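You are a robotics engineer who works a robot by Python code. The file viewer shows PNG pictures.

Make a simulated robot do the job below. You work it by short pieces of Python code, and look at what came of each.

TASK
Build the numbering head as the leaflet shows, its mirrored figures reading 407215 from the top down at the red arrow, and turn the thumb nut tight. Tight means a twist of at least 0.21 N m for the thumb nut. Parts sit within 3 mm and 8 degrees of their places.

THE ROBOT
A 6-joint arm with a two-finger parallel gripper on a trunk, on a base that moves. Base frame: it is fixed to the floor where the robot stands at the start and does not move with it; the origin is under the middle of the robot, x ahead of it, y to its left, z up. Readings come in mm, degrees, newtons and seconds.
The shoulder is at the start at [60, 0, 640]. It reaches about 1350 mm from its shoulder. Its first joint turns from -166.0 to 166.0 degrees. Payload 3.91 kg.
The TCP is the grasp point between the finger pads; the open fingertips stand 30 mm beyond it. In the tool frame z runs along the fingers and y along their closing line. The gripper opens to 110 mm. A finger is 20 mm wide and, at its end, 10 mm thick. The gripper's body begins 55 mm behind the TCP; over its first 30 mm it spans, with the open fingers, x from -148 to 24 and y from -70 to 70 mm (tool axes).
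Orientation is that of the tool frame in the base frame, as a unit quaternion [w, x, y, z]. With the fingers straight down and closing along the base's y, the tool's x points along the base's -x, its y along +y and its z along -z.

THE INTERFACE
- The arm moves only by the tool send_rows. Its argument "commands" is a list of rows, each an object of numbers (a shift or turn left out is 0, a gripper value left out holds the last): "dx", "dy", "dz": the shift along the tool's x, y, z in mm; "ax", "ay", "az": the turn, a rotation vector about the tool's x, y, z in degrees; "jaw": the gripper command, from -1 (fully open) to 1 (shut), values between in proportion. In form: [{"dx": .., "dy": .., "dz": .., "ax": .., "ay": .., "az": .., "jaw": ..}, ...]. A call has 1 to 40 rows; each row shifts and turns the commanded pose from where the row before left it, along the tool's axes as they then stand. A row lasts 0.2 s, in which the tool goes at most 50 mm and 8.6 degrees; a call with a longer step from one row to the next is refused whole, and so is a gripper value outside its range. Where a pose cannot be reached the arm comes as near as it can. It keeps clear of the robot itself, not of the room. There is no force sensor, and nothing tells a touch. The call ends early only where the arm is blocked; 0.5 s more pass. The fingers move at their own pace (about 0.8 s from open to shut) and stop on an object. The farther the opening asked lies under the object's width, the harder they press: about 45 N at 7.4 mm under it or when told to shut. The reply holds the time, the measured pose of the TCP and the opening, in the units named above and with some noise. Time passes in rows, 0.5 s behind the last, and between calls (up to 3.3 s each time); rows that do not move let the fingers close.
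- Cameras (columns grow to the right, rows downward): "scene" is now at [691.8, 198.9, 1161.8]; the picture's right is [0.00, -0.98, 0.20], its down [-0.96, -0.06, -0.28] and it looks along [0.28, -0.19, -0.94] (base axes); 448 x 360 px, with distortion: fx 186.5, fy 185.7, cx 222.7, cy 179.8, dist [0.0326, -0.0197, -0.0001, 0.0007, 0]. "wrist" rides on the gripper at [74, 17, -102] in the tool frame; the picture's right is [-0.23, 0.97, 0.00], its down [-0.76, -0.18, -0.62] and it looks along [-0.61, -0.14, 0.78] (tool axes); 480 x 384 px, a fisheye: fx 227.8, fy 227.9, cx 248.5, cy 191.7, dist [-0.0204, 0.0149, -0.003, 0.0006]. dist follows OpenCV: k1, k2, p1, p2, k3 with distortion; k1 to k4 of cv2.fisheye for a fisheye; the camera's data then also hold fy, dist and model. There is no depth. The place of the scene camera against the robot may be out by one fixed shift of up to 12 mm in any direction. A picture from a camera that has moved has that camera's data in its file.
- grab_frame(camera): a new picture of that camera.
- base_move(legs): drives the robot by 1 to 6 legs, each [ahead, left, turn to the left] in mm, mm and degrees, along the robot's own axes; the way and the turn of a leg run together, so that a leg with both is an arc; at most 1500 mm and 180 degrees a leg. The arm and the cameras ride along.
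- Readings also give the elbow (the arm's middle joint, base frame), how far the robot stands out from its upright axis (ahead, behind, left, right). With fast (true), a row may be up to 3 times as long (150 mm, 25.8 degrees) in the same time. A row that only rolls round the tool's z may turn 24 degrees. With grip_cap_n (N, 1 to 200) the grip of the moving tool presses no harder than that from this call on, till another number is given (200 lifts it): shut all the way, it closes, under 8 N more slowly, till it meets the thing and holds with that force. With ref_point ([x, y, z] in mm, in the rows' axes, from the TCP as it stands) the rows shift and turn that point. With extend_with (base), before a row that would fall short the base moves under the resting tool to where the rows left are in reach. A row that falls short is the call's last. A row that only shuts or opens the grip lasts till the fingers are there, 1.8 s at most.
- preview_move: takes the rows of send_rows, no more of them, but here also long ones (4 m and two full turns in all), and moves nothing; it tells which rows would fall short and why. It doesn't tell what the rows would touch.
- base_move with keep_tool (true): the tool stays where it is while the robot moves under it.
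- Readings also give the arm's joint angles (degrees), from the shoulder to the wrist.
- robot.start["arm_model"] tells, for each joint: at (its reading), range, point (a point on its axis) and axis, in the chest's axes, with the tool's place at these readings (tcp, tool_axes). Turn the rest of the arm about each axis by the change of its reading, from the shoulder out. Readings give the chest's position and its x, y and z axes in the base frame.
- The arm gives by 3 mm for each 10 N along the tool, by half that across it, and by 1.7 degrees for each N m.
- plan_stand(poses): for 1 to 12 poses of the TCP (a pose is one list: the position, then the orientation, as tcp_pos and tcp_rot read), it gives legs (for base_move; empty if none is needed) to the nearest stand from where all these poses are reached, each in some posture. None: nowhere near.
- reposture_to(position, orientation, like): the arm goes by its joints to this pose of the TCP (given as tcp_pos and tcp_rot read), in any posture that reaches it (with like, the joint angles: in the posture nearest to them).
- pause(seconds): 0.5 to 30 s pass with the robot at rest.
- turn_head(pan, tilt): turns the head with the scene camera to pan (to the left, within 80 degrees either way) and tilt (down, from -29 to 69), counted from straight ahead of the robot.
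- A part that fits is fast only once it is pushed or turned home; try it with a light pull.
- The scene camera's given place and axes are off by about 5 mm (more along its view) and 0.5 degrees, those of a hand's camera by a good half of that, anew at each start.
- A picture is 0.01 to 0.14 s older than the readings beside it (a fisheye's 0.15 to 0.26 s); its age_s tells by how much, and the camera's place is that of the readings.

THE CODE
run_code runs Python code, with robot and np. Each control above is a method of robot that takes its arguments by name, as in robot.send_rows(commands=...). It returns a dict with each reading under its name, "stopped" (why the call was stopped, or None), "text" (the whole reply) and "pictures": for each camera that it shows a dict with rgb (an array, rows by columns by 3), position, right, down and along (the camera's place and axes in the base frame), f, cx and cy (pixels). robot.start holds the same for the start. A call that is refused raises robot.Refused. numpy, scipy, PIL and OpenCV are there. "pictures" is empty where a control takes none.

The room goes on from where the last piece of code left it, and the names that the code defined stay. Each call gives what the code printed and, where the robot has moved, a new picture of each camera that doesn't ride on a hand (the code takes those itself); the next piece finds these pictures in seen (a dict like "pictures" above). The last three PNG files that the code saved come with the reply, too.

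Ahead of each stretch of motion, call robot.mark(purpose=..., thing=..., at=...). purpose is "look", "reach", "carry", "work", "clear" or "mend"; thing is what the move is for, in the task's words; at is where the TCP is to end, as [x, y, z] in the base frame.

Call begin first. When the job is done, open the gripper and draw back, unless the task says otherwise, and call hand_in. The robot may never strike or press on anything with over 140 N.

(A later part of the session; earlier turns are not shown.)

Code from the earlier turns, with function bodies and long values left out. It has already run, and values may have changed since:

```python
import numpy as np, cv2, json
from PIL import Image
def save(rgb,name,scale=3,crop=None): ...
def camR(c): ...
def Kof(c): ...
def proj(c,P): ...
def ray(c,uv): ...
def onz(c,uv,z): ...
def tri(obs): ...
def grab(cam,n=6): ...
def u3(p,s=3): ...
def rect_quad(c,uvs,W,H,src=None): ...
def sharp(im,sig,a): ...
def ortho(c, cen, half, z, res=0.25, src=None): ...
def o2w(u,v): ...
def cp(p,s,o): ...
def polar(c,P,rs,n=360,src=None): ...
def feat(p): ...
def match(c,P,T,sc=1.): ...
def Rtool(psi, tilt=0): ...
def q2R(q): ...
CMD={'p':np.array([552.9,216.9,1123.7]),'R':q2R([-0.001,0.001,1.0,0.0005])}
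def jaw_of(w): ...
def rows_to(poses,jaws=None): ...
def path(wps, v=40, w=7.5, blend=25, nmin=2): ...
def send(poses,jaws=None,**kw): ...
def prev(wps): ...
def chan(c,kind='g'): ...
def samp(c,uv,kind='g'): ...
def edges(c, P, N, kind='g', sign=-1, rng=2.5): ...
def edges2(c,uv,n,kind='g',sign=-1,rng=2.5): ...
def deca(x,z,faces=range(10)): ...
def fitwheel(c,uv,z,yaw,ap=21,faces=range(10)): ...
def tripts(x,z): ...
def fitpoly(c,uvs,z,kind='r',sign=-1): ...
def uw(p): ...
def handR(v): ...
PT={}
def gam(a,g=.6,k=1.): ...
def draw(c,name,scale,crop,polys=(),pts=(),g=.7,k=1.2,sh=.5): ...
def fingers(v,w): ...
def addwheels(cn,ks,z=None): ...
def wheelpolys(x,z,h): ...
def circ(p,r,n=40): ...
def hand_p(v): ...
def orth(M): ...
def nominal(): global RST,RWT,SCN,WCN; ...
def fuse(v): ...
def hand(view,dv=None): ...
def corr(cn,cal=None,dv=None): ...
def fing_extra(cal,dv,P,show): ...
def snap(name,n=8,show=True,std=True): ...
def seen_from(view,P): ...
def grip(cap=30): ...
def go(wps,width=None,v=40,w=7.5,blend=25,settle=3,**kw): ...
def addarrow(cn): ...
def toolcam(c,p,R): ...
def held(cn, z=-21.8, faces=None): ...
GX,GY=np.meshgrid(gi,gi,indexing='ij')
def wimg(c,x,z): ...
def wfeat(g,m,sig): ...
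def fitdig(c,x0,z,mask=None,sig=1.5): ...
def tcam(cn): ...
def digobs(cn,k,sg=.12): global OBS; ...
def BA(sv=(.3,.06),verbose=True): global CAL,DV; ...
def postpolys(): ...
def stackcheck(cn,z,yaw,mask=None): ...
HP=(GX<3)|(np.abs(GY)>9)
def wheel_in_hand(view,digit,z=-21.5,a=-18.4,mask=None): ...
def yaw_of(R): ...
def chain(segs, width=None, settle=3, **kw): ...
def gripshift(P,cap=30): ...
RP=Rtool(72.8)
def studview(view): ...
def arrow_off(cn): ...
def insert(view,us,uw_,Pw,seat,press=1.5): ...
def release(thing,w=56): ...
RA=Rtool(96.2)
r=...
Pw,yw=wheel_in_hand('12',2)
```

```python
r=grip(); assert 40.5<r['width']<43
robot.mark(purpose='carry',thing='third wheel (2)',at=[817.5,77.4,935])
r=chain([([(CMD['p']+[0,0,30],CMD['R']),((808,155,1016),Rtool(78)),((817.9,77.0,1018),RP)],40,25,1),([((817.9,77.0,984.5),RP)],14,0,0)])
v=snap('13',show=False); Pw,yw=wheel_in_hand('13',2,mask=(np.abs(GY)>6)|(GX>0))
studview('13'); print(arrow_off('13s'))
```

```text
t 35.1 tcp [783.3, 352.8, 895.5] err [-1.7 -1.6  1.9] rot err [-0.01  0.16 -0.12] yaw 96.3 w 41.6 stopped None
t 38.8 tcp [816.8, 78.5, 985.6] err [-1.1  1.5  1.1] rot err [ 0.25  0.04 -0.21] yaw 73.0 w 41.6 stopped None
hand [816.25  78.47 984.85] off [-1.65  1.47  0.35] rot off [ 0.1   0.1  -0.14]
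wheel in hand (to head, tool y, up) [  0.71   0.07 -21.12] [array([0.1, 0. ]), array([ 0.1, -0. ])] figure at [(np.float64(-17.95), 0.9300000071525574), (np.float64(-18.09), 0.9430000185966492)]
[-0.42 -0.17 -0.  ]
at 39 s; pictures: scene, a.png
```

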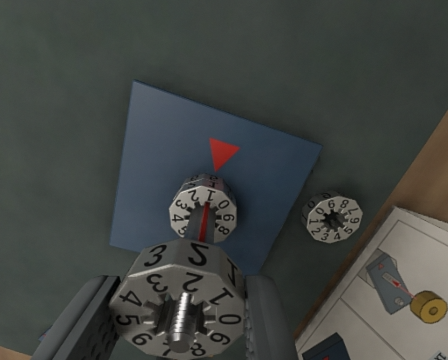

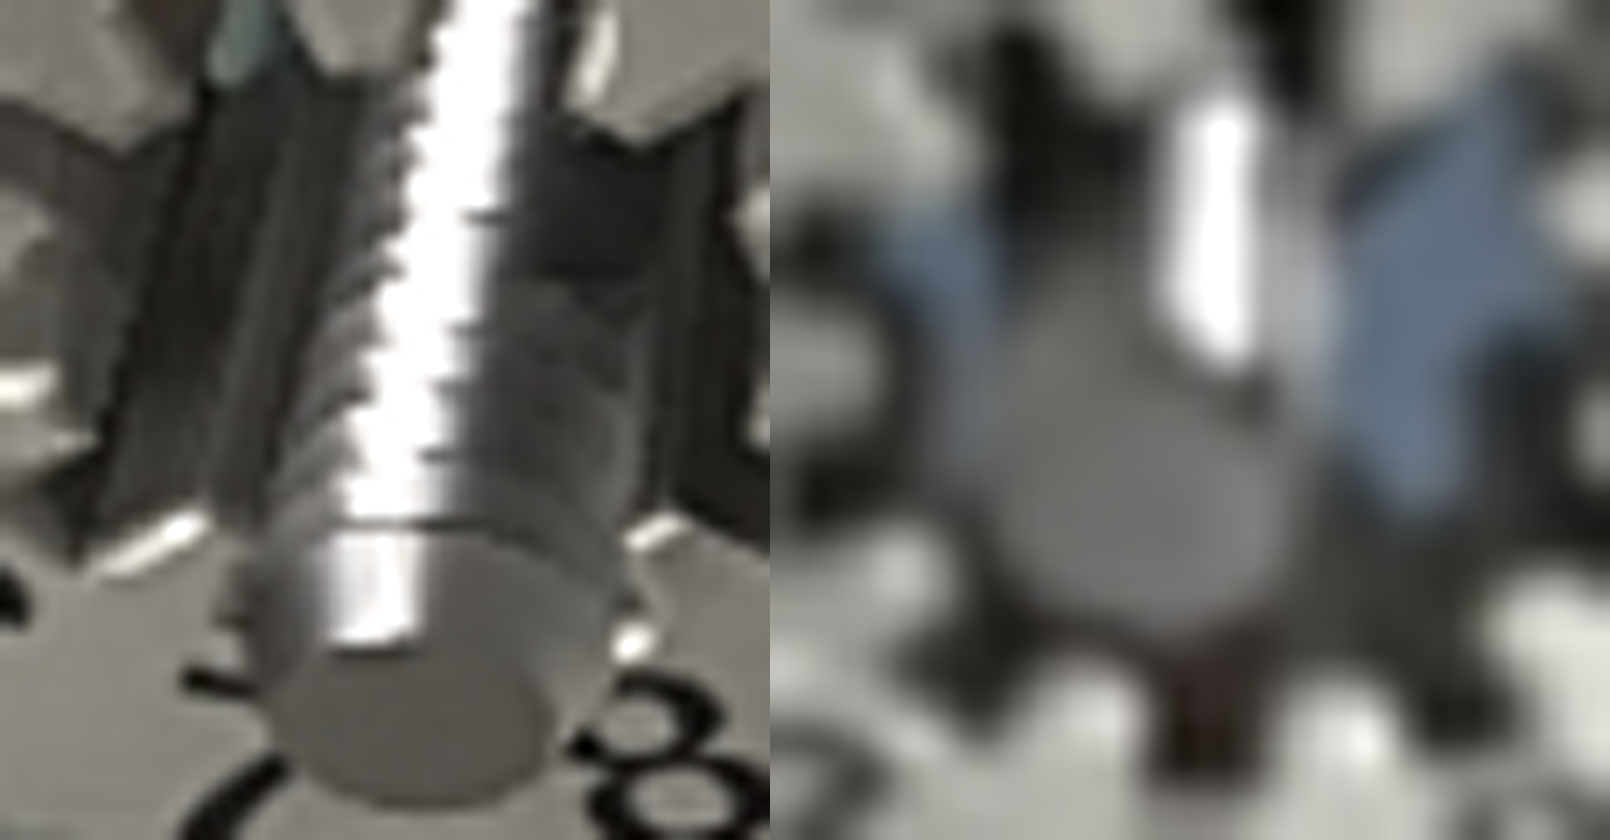

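```python
r=insert('13',(412,727),(370,512),Pw,901.6,press=2.2)
v=snap('14',show=False); stackcheck('14s',914,54.5-72,(np.abs(GY)>9)|(GX>3)); save(v['s']['rgb'],'s.png',2.5)
```

```text
stud [ -1.13  -1.49 -14.69] [array([0.6, 0.1]), array([ 0.3, -0. ])] shift [ 0.94 -2.22  0.  ]
z offset 0.8939894863183326 seat cmd z 933.8281130616406
t 40.0 tcp [817.5, 75.9, 970.4] err [-1.44  1.12  1.4 ] rot err [ 0.16 -0.02 -0.21] yaw 73.0 w 41.6 stopped None
t 41.1 tcp [817.1, 75.7, 935.7] err [-2.04  0.92  4.07] rot err [ 0.14 -0.18 -0.11] yaw 72.9 w 41.6 stopped None
hand [817.45  75.89 935.18] off [-1.69  1.11  3.55] rot off [ 0.01 -0.15 -0.1 ]
14s [817.54  76.55   1.   -16.98] 0.83 on the axis at [817.94  77.25 914.51]
at 41 s; pictures: scene, s.png
```

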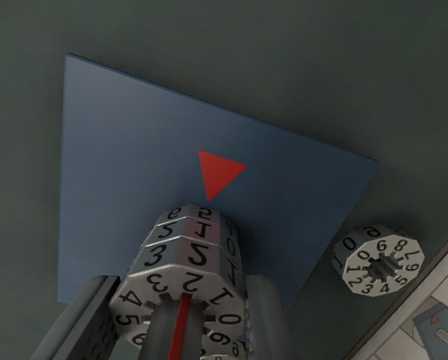

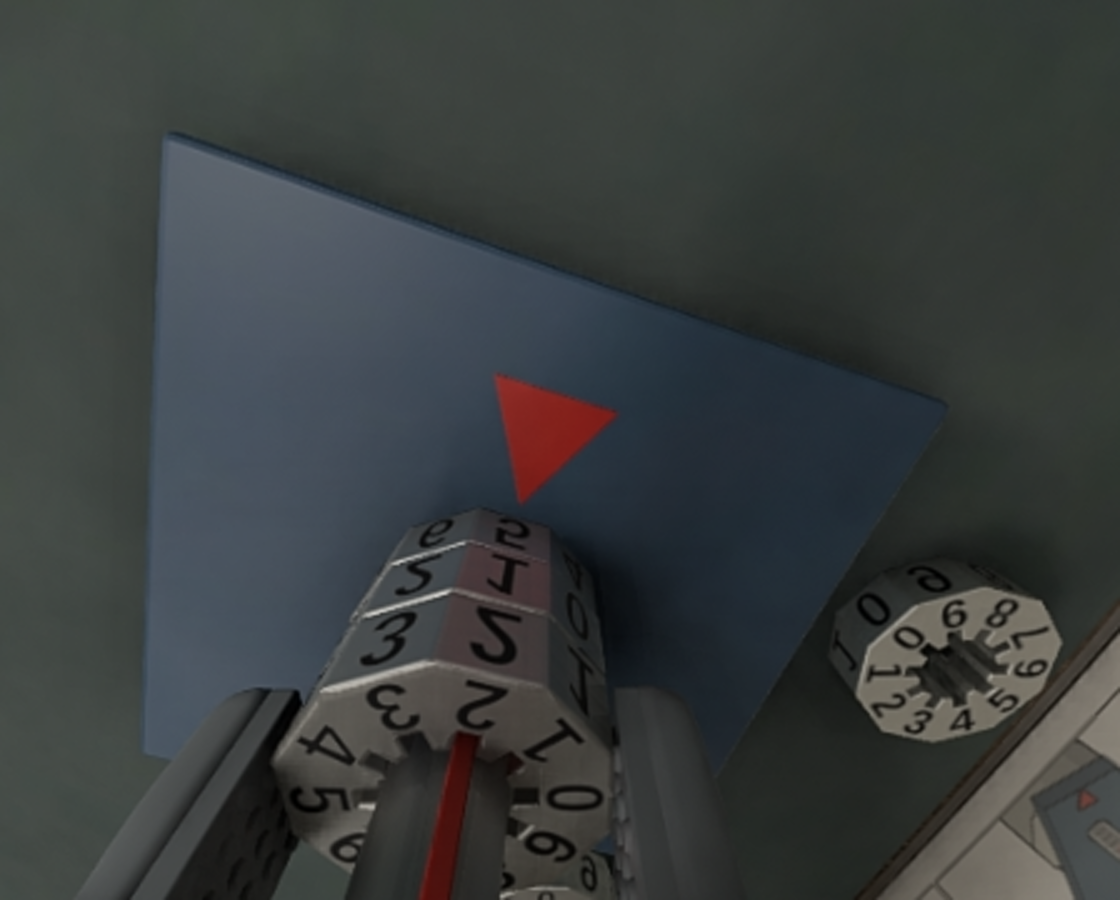

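```python
r=release('third wheel (2)',52); assert r['width']>49
robot.mark(purpose='reach',thing='fourth wheel (7)',at=[910,27.6,895.5])
RE=Rtool(38.4)
r=go([((820,80,965),RP),((828,100,1014),Rtool(66)),((904,36,1008),Rtool(42)),((910.8,27.4,912),RE)],blend=20,settle=3)
v=snap('15'); Pw,yw=wheel_in_hand('15',7,z=-40)
```

```text
t 42.0 tcp [818.7, 73.8, 933.6] err [-0.44 -0.98  0.97] rot err [-0.09 -0.07 -0.05] yaw 72.8 w 51.8 stopped None
t 44.8 tcp [910.5, 26.4, 914.5] err [-0.3 -1.   2.5] rot err [-0.04  0.11 -0.03] yaw 38.4 w 51.8 stopped None
hand [910.32  26.47 914.13] off [-0.48 -0.93  2.13] rot off [-0.14  0.19  0.07]
wheel in hand (to head, tool y, up) [  0.4    0.94 -40.3 ] [array([-0.2, -0. ]), array([-0.1, -0. ])] figure at [(np.float64(-18.18), 0.9739999771118164), (np.float64(-18.63), 0.9359999895095825)]
at 45 s; pictures: scene, s.png, w.png
```

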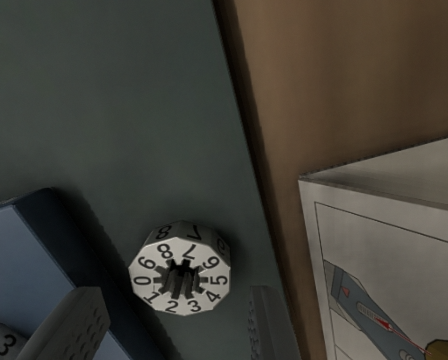

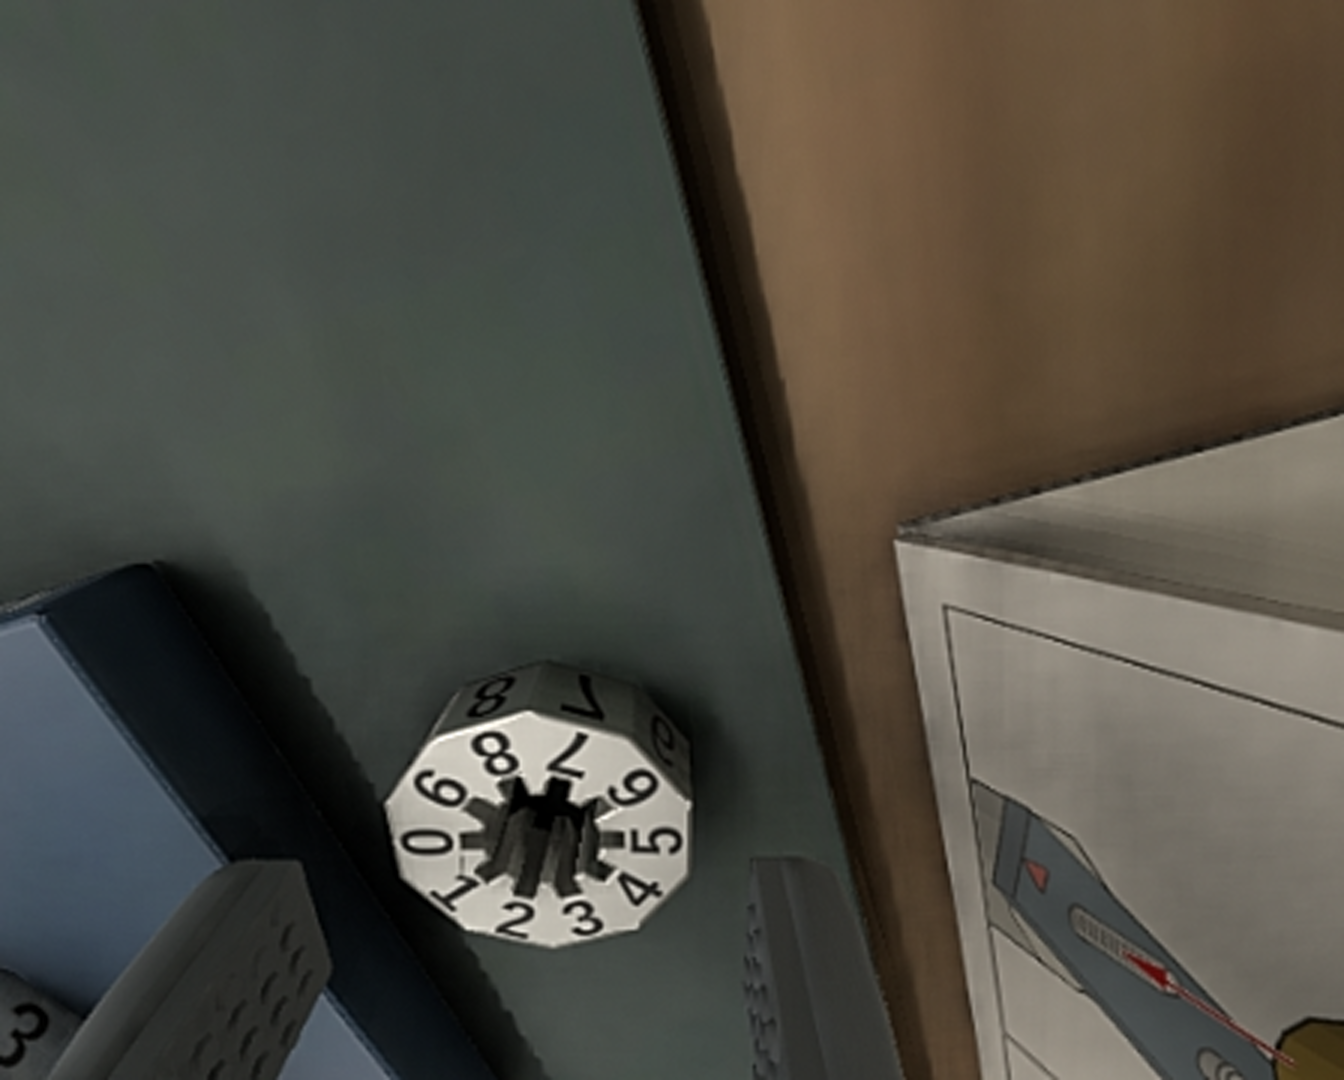

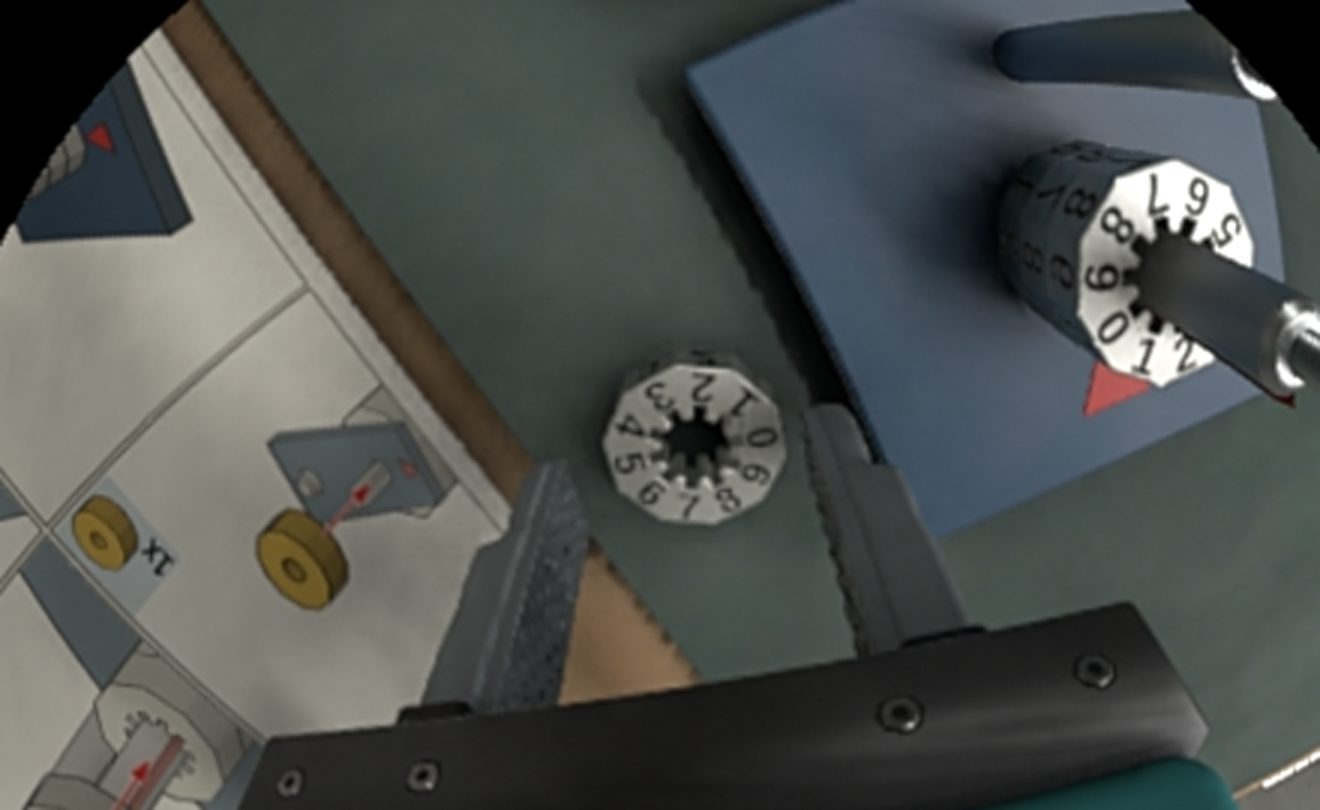

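```python
r=go([(CMD['p']+[0.2,0.2,-18.6],RE)],v=12,settle=0)
assert r['tcp_pos'][2]<897.5
r=grip(); assert 40.5<r['width']<43
robot.mark(purpose='carry',thing='fourth wheel (7)',at=[817.5,77.4,947])
r=chain([([((908,29,960),RE),((895,36,1018),Rtool(45)),((817.6,77.2,1020),RP)],40,20,1),([((817.6,77.2,984.5),RP)],14,0,0)])
v=snap('16',show=False); Pw,yw=wheel_in_hand('16',7,mask=(np.abs(GY)>6)|(GX>0))
studview('16'); print(arrow_off('16s'))
```

```text
t 45.9 tcp [911.3, 27.8, 896.1] err [0.3 0.2 2.7] rot err [-0.11  0.32  0.12] yaw 38.3 w 51.8 stopped None
t 46.8 tcp [909.8, 28.0, 895.1] err [-1.2  0.4  1.7] rot err [-0.22 -0.08  0.12] yaw 38.3 w 41.6 stopped None
t 50.2 tcp [816.9, 77.7, 985.5] err [-0.7  0.5  1. ] rot err [-0.2   0.28 -0.05] yaw 72.8 w 41.6 stopped None
hand [816.63  77.92 985.55] off [-0.97  0.72  1.05] rot off [-0.27  0.21  0.05]
wheel in hand (to head, tool y, up) [ -1.29   0.   -21.27] [array([0.1, 0. ]), array([ 0.1, -0. ])] figure at [(np.float64(-18.16), 0.9480000138282776), (np.float64(-18.14), 0.9229999780654907)]
[-0.17  0.11 -0.  ]
at 50 s; pictures: scene, a.png
```

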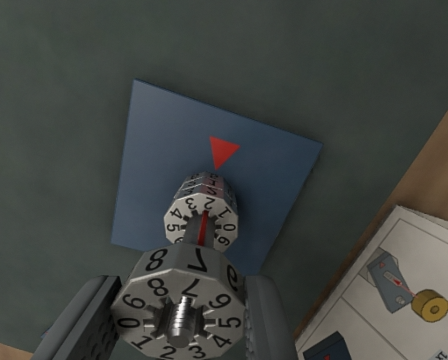

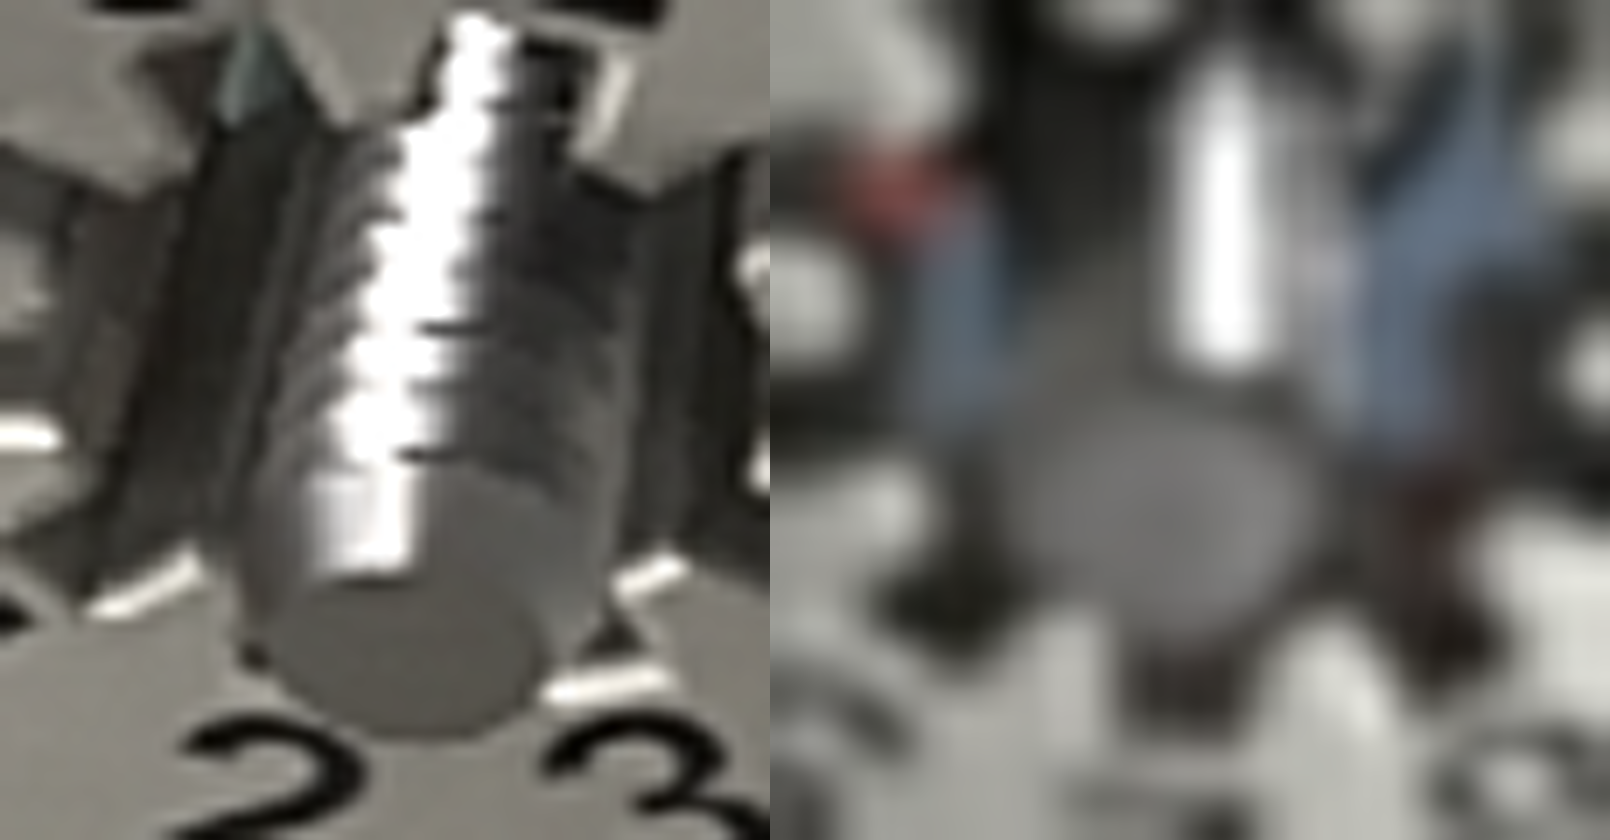

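```python
r=insert('16',(408,657),(395,513),Pw,913.7,press=2.2)
v=snap('17',show=False); stackcheck('17s',926,54.5-252,(np.abs(GY)>9)|(GX<3)); save(v['s']['rgb'],'s.png',2.5)
```

```text
stud [ -0.45  -1.19 -15.56] [array([0.2, 0. ]), array([ 0.1, -0. ])] shift [1.39 0.44 0.  ]
z offset 1.763292139588998 seat cmd z 945.2114906608431
t 51.6 tcp [816.9, 79.3, 971.3] err [-2.19  1.66  2.3 ] rot err [-0.09 -0.07  0.05] yaw 72.8 w 41.6 stopped None
t 52.7 tcp [819.0, 77.9, 947.5] err [-0.29  0.26  4.49] rot err [-0.16  0.02  0.05] yaw 72.8 w 41.6 stopped None
hand [818.21  77.81 947.53] off [-1.08  0.16  4.52] rot off [-0.11  0.08  0.07]
17s [ 817.56   76.19    1.01 -197.33] 0.83 on the axis at [818.1   77.15 926.69]
at 53 s; pictures: scene, s.png
```

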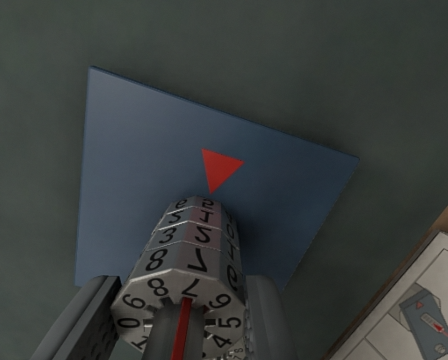

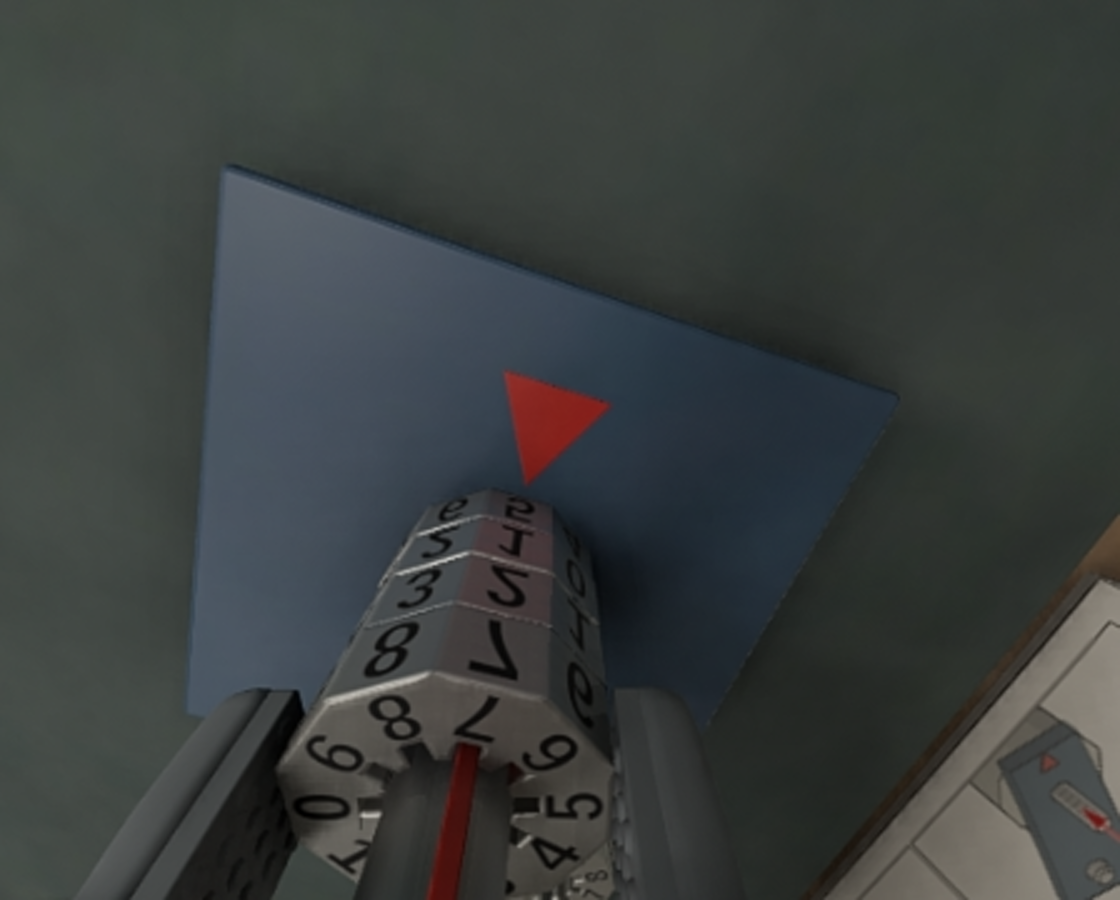

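```python
c=tcam('0w')
for nm,uv in (('bar +y front corner',cp((1190,362),4,(100,110))),('bar -y front corner',cp((40,535),4,(100,110))),('carriage',cp((1243,338),4,(100,110)))):
    d=ray(c,uv)[0]; print(nm,'at x=24:',c['position']+d*(-24-c['position'][0])/d[0],' at z=-55:',onz(c,uv,55)[0])
for psi in (16.8,52.8,88.8):
    R=Rtool(psi); print(psi,'rear post',R.T@(PT['p2']-[792.6,-38.8,895.5]),'stud',R.T@(PT['stud']-[792.6,-38.8,895.5]))
print(fitdig(corr('5w'),[792.6,-38.8,70.5],873.8))
```

```text
bar +y front corner at x=24: [-24.    54.78  56.34]  at z=-55: [-22.54  55.85  55.  ]
bar -y front corner at x=24: [-24.   -53.73  55.42]  at z=-55: [-23.55 -54.34  55.  ]
carriage at x=24: [-24.    61.2   55.06]  at z=-55: [-23.94  61.25  55.  ]
16.8 rear post [-24.5   78.18 -62.56] stud [-57.6  103.87 -74.81]
52.8 rear post [-65.77  48.84 -62.56] stud [-107.65   50.18  -74.81]
88.8 rear post [-81.92   0.86 -62.56] stud [-116.58  -22.68  -74.81]
(array([792.38, -39.13,   0.99,  70.47]), np.float32(0.86), array([215.61,   8.51]))
at 53 s; pictures: none, as the robot has not moved
```

```python
r=release('fourth wheel (7)'); assert r['width']>52
robot.mark(purpose='reach',thing='fifth wheel (0)',at=[792.6,-38.9,895.5])
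RF=Rtool(16.7)
r=chain([([((819,77,1018),Rtool(68)),((793.2,-38.6,1005),RF),((793.2,-38.8,893.5),RF)],40,22,0)],settle=2)
v=snap('18'); Pw,yw=wheel_in_hand('18',0,a=53.7)
```

```text
t 53.5 tcp [817.4, 77.7, 944.4] err [-1.89  0.06  0.39] rot err [-0.23  0.12  0.05] yaw 72.8 w 55.6 stopped None
t 56.6 tcp [794.3, -38.8, 892.5] err [ 1.1  0.  -1. ] rot err [-0.03  0.23 -0.32] yaw 17.0 w 55.6 stopped None
hand [794.17 -38.98 892.86] off [ 0.97 -0.18 -0.64] rot off [-0.15  0.17 -0.27]
wheel in hand (to head, tool y, up) [ -2.12  -0.45 -21.85] [array([-0.2, -0. ]), array([-0.1,  0. ])] figure at [(np.float64(64.88), 0.2370000034570694), (np.float64(53.53), 0.9610000252723694)]
at 57 s; pictures: scene, s.png, w.png
```

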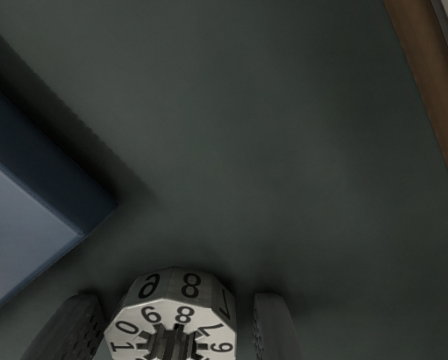

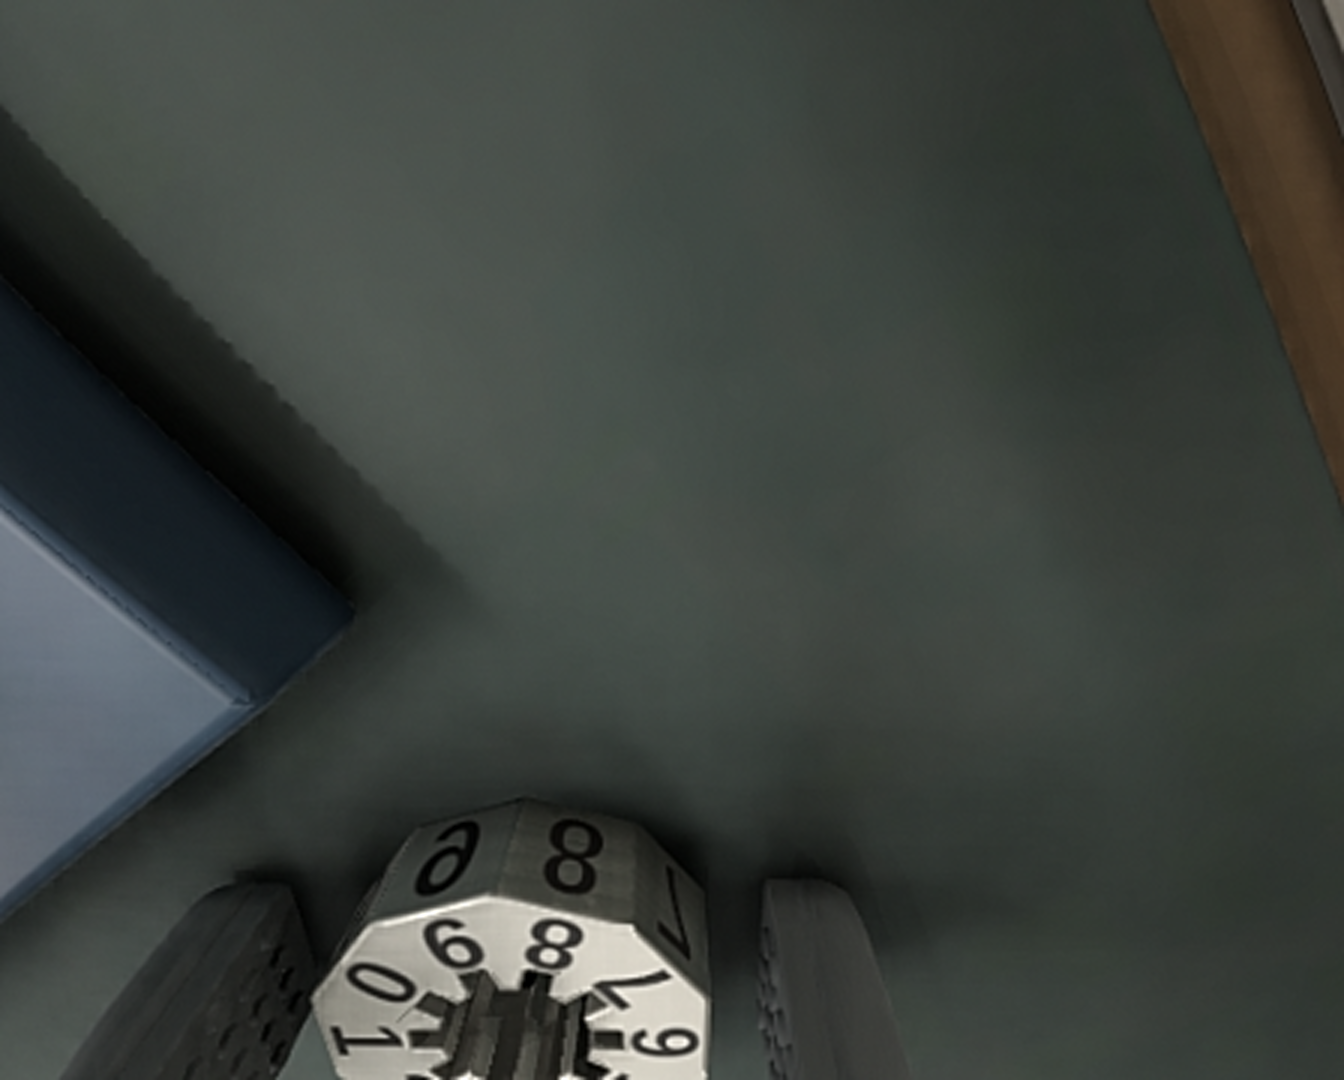

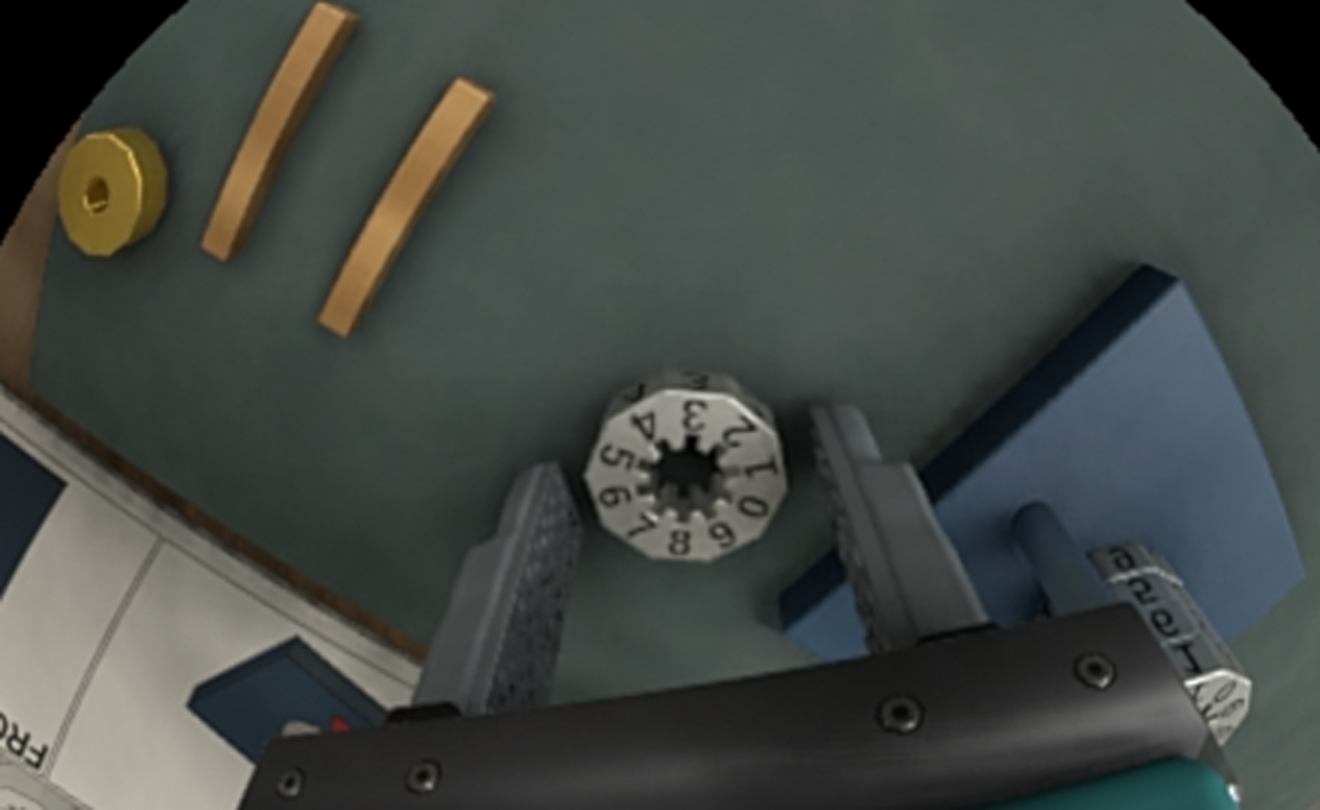

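```python
def wheel_in_hand(view,digit,z=-21.5,a=-18.2,mask=None,x0=0.,smask=None):
    o=[];y=[]
    aa=np.radians(a-36*digit); hx=GX*np.cos(aa)-GY*np.sin(aa)
    for cam in 'sw':
        m=mask
        if cam=='s' and smask is not None: m=hx>smask
        c=tcam(view+cam); x,q,p=fitdig(c,[x0,0,a-36*digit],z,m); o.append((c,p)); y.append((round(float(x[3]+36*digit),2),round(float(q),3)))
    P,e=tri(o); print('wheel in hand (to head, tool y, up)',P,e,'figure at',y); return P,y[0][0]
Pw,yw=wheel_in_hand('18',0,z=-19.3,a=53.6,x0=-.7,smask=-4)
assert abs(Pw[0])<3 and abs(Pw[1])<3
p=CMD['p']+RF@np.array([-Pw[0],Pw[1],-2.2])
r=send([(p,RF),(p,RF),(p,RF)],[None,None,1.],grip_cap_n=30); assert 40.5<r['width']<43
robot.mark(purpose='carry',thing='fifth wheel (0)',at=[817.5,77.4,959])
RQ=Rtool(0.8)
r=chain([([((793,-37,1016),RF),((817.6,77.0,1021),RQ)],40,22,1),([((817.6,77.0,990.5),RQ)],14,0,0)])
v=snap('19'); Pw,yw=wheel_in_hand('19',0,a=53.7,smask=-2)
def studview(view,os_=(150,295)):
    a=draw(corr(view+'s'),None,14,(os_[0],os_[1],os_[0]+55,os_[1]+60),g=.9,k=1.3); b=draw(corr(view+'w'),None,28,(234,150,264,180),g=.9,k=1.3)
    Image.fromarray(np.hstack([a,b])).save('a.png')
studview('19',(135,300)); print(arrow_off('19s'))
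```

```text
wheel in hand (to head, tool y, up) [ -2.97   0.   -20.31] [array([0.6, 0.1]), array([ 0.3, -0. ])] figure at [(53.05, 0.963), (53.53, 0.961)]
t 58.1 tcp [789.6, -40.5, 897.1] err [-0.75 -0.85  1.4 ] rot err [-0.03  0.23 -0.32] yaw 17.0 w 41.7 stopped None
t 61.4 tcp [816.1, 75.6, 992.2] err [-1.5 -1.4  1.7] rot err [ 0.23 -0.11 -0.12] yaw 0.9 w 41.7 stopped None
hand [816.56  76.04 992.3 ] off [-1.04 -0.96  1.8 ] rot off [ 0.19 -0.16 -0.08]
wheel in hand (to head, tool y, up) [  2.32   0.08 -22.85] [array([0.2, 0. ]), array([ 0.1, -0. ])] figure at [(53.09, 0.955), (53.5, 0.944)]
[ 0.39 -0.62 -0.  ]
at 61 s; pictures: scene, s.png, w.png, a.png
```

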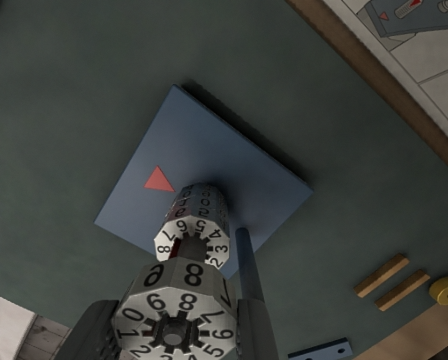

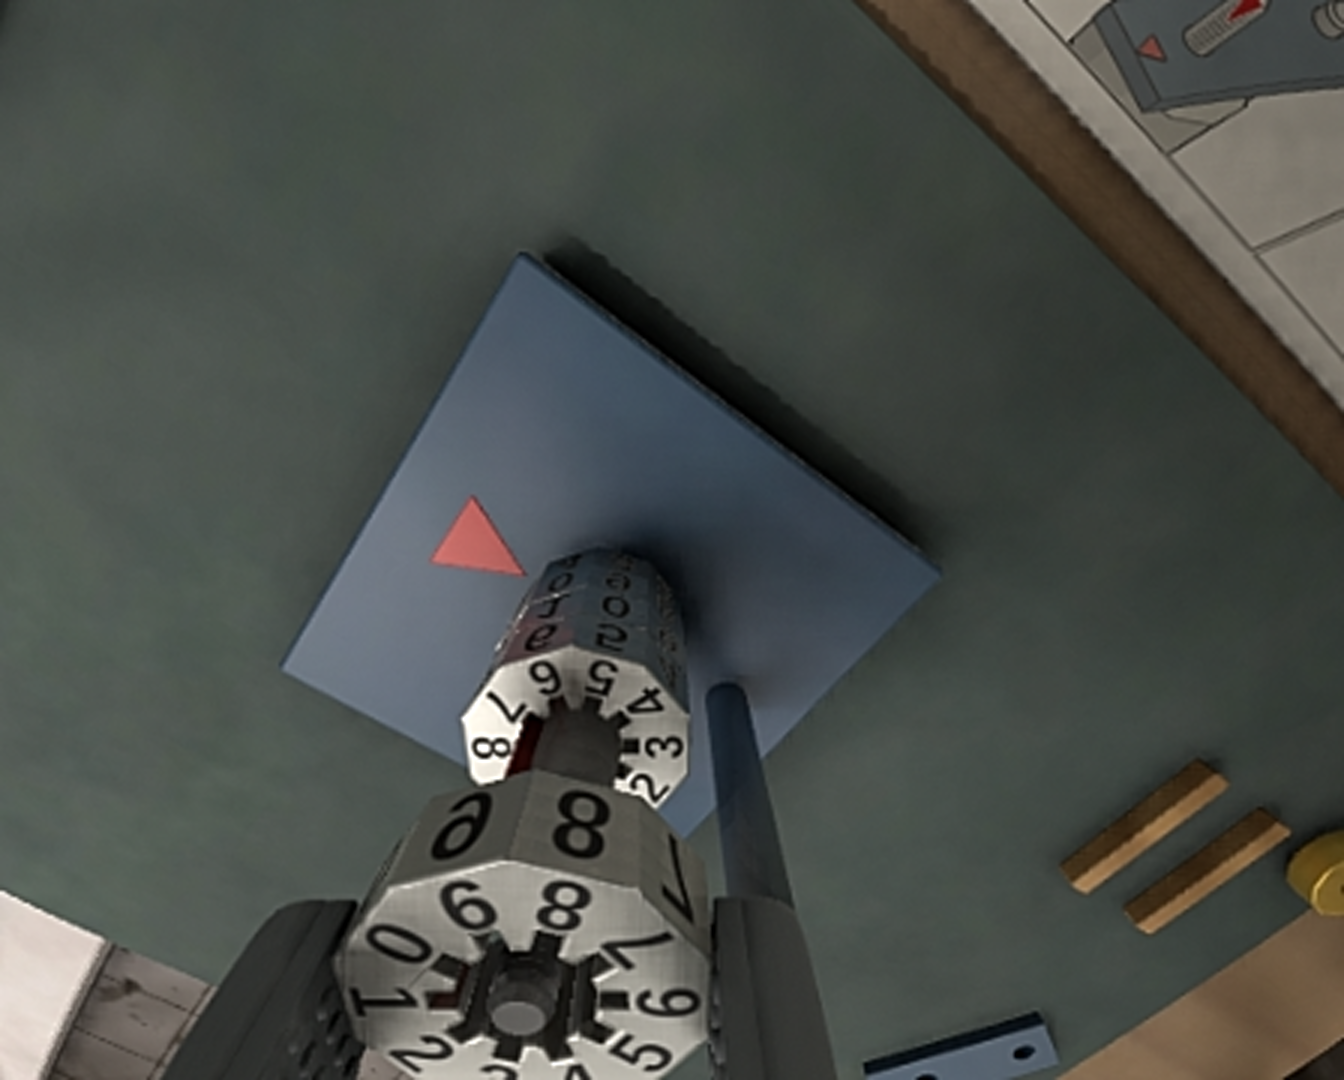

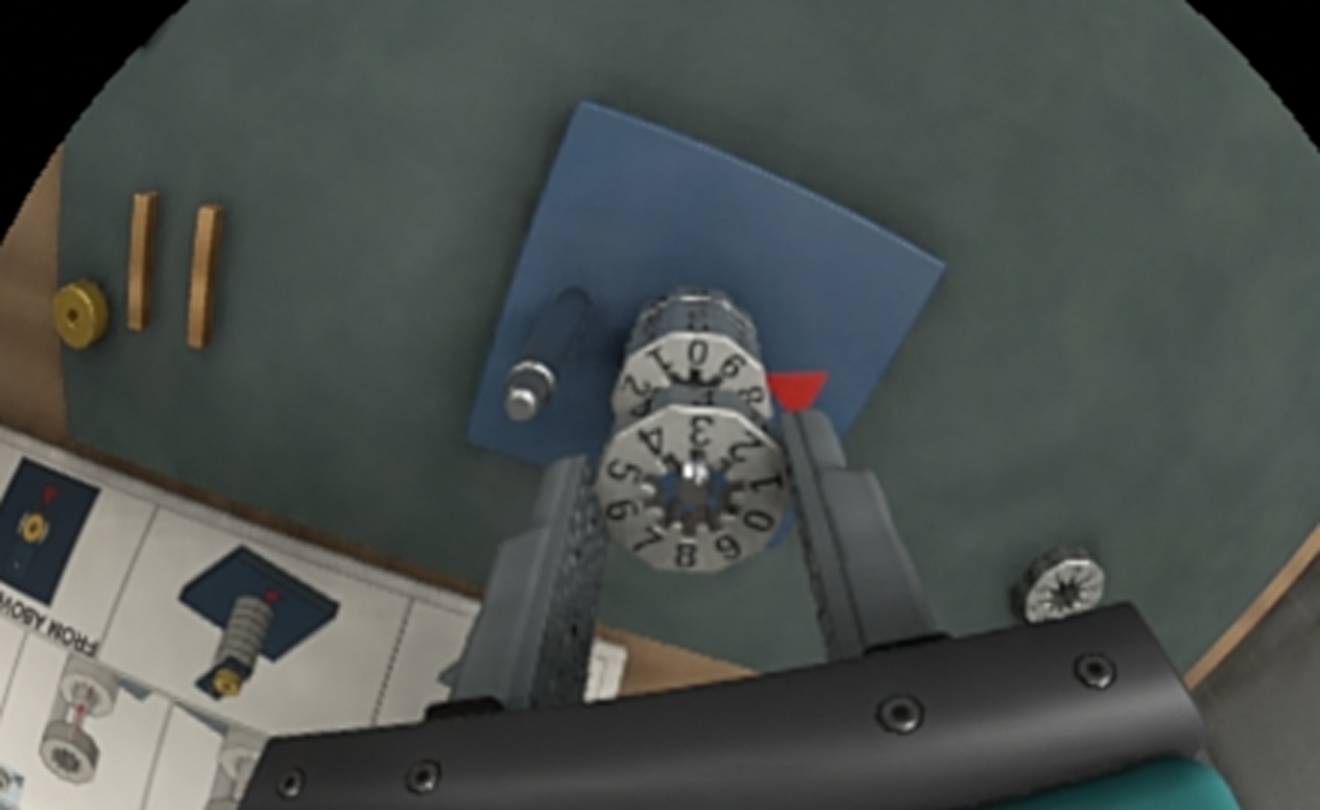

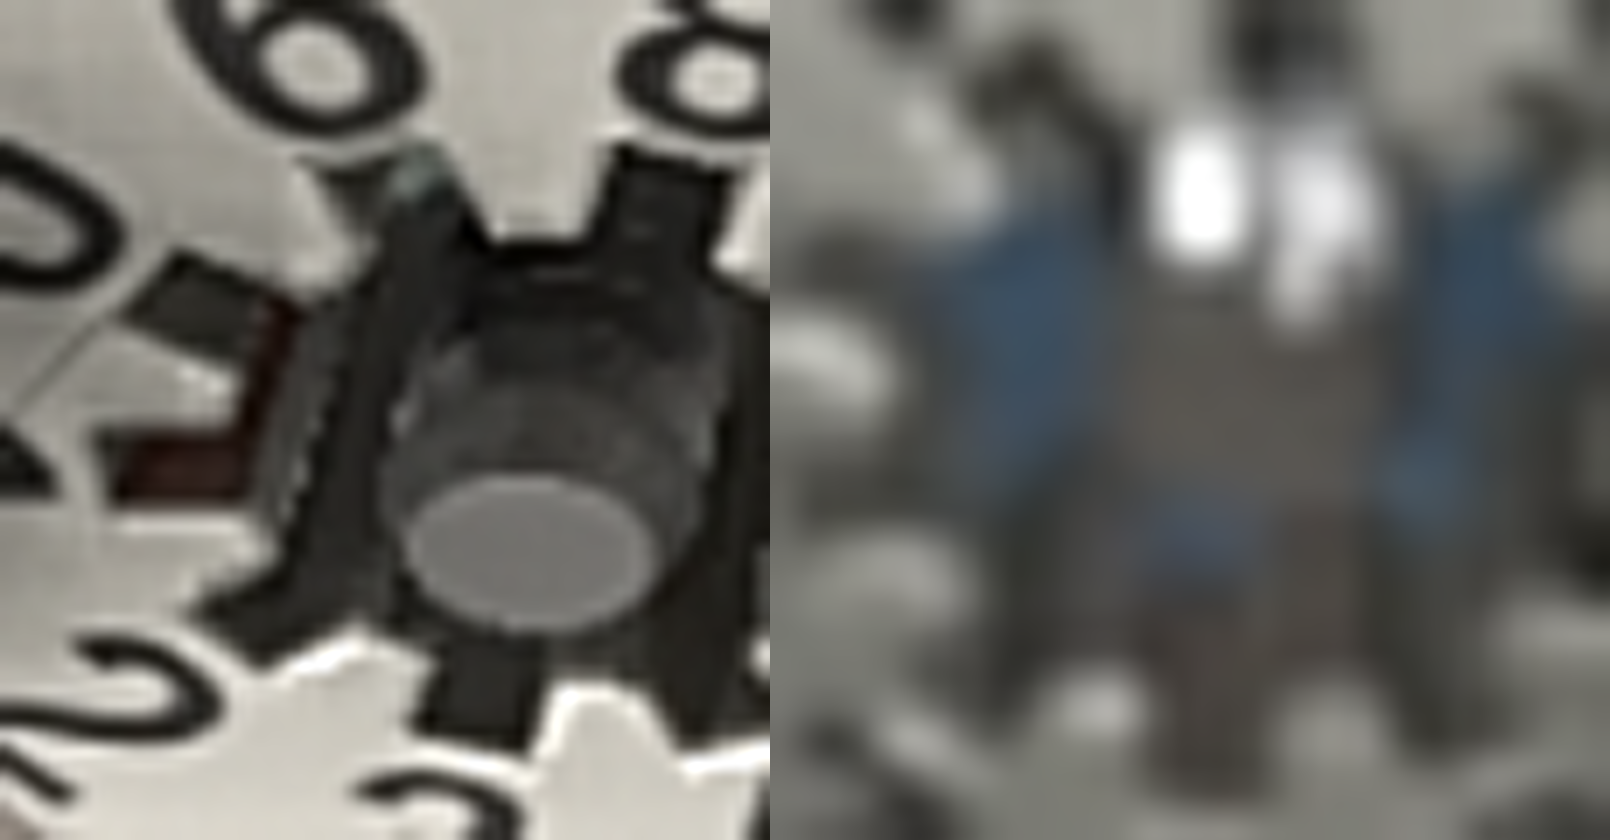

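```python
us=np.array([528,552])+(np.array([135,300])-[150,295])*14
print(onz(tcam('19s'),cp(us,14,(150,295)),-21.6), proj(tcam('19w'),onz(tcam('19s'),cp(us,14,(150,295)),-21.6))-cp((485,400),28,(234,150)))
r=insert('19',us,(485,400),Pw,925.9,press=2.2)
v=snap('20',show=False); stackcheck('20s',938,54.5,(GX*np.cos(np.radians(54))-GY*np.sin(np.radians(54)))>0); save(v['s']['rgb'],'s.png',2.5); save(v['w']['rgb'],'w.png',2)
```

```text
[[  1.85   0.76 -21.6 ]] [[0.67 1.3 ]]
stud [  1.08   0.72 -22.01] [array([0.6, 0.1]), array([0.3, 0. ])] shift [-1.25  0.62  0.  ]
z offset 2.209751668126273 seat cmd z 958.5423935548592
t 62.8 tcp [815.8, 77.1, 971.1] err [-0.65 -0.52  2.1 ] rot err [ 0.23 -0.23 -0.12] yaw 0.9 w 41.7 stopped None
t 63.6 tcp [816.0, 78.0, 960.3] err [-0.65  0.38  3.96] rot err [ 0.12 -0.23 -0.12] yaw 0.9 w 41.7 stopped None
hand [815.62  77.96 960.72] off [-1.03  0.34  4.38] rot off [ 0.08 -0.24 -0.11]
20s [818.2   78.07   0.99  54.05] 0.934 on the axis at [817.94  78.12 937.84]
at 64 s; pictures: scene, s.png, w.png
```

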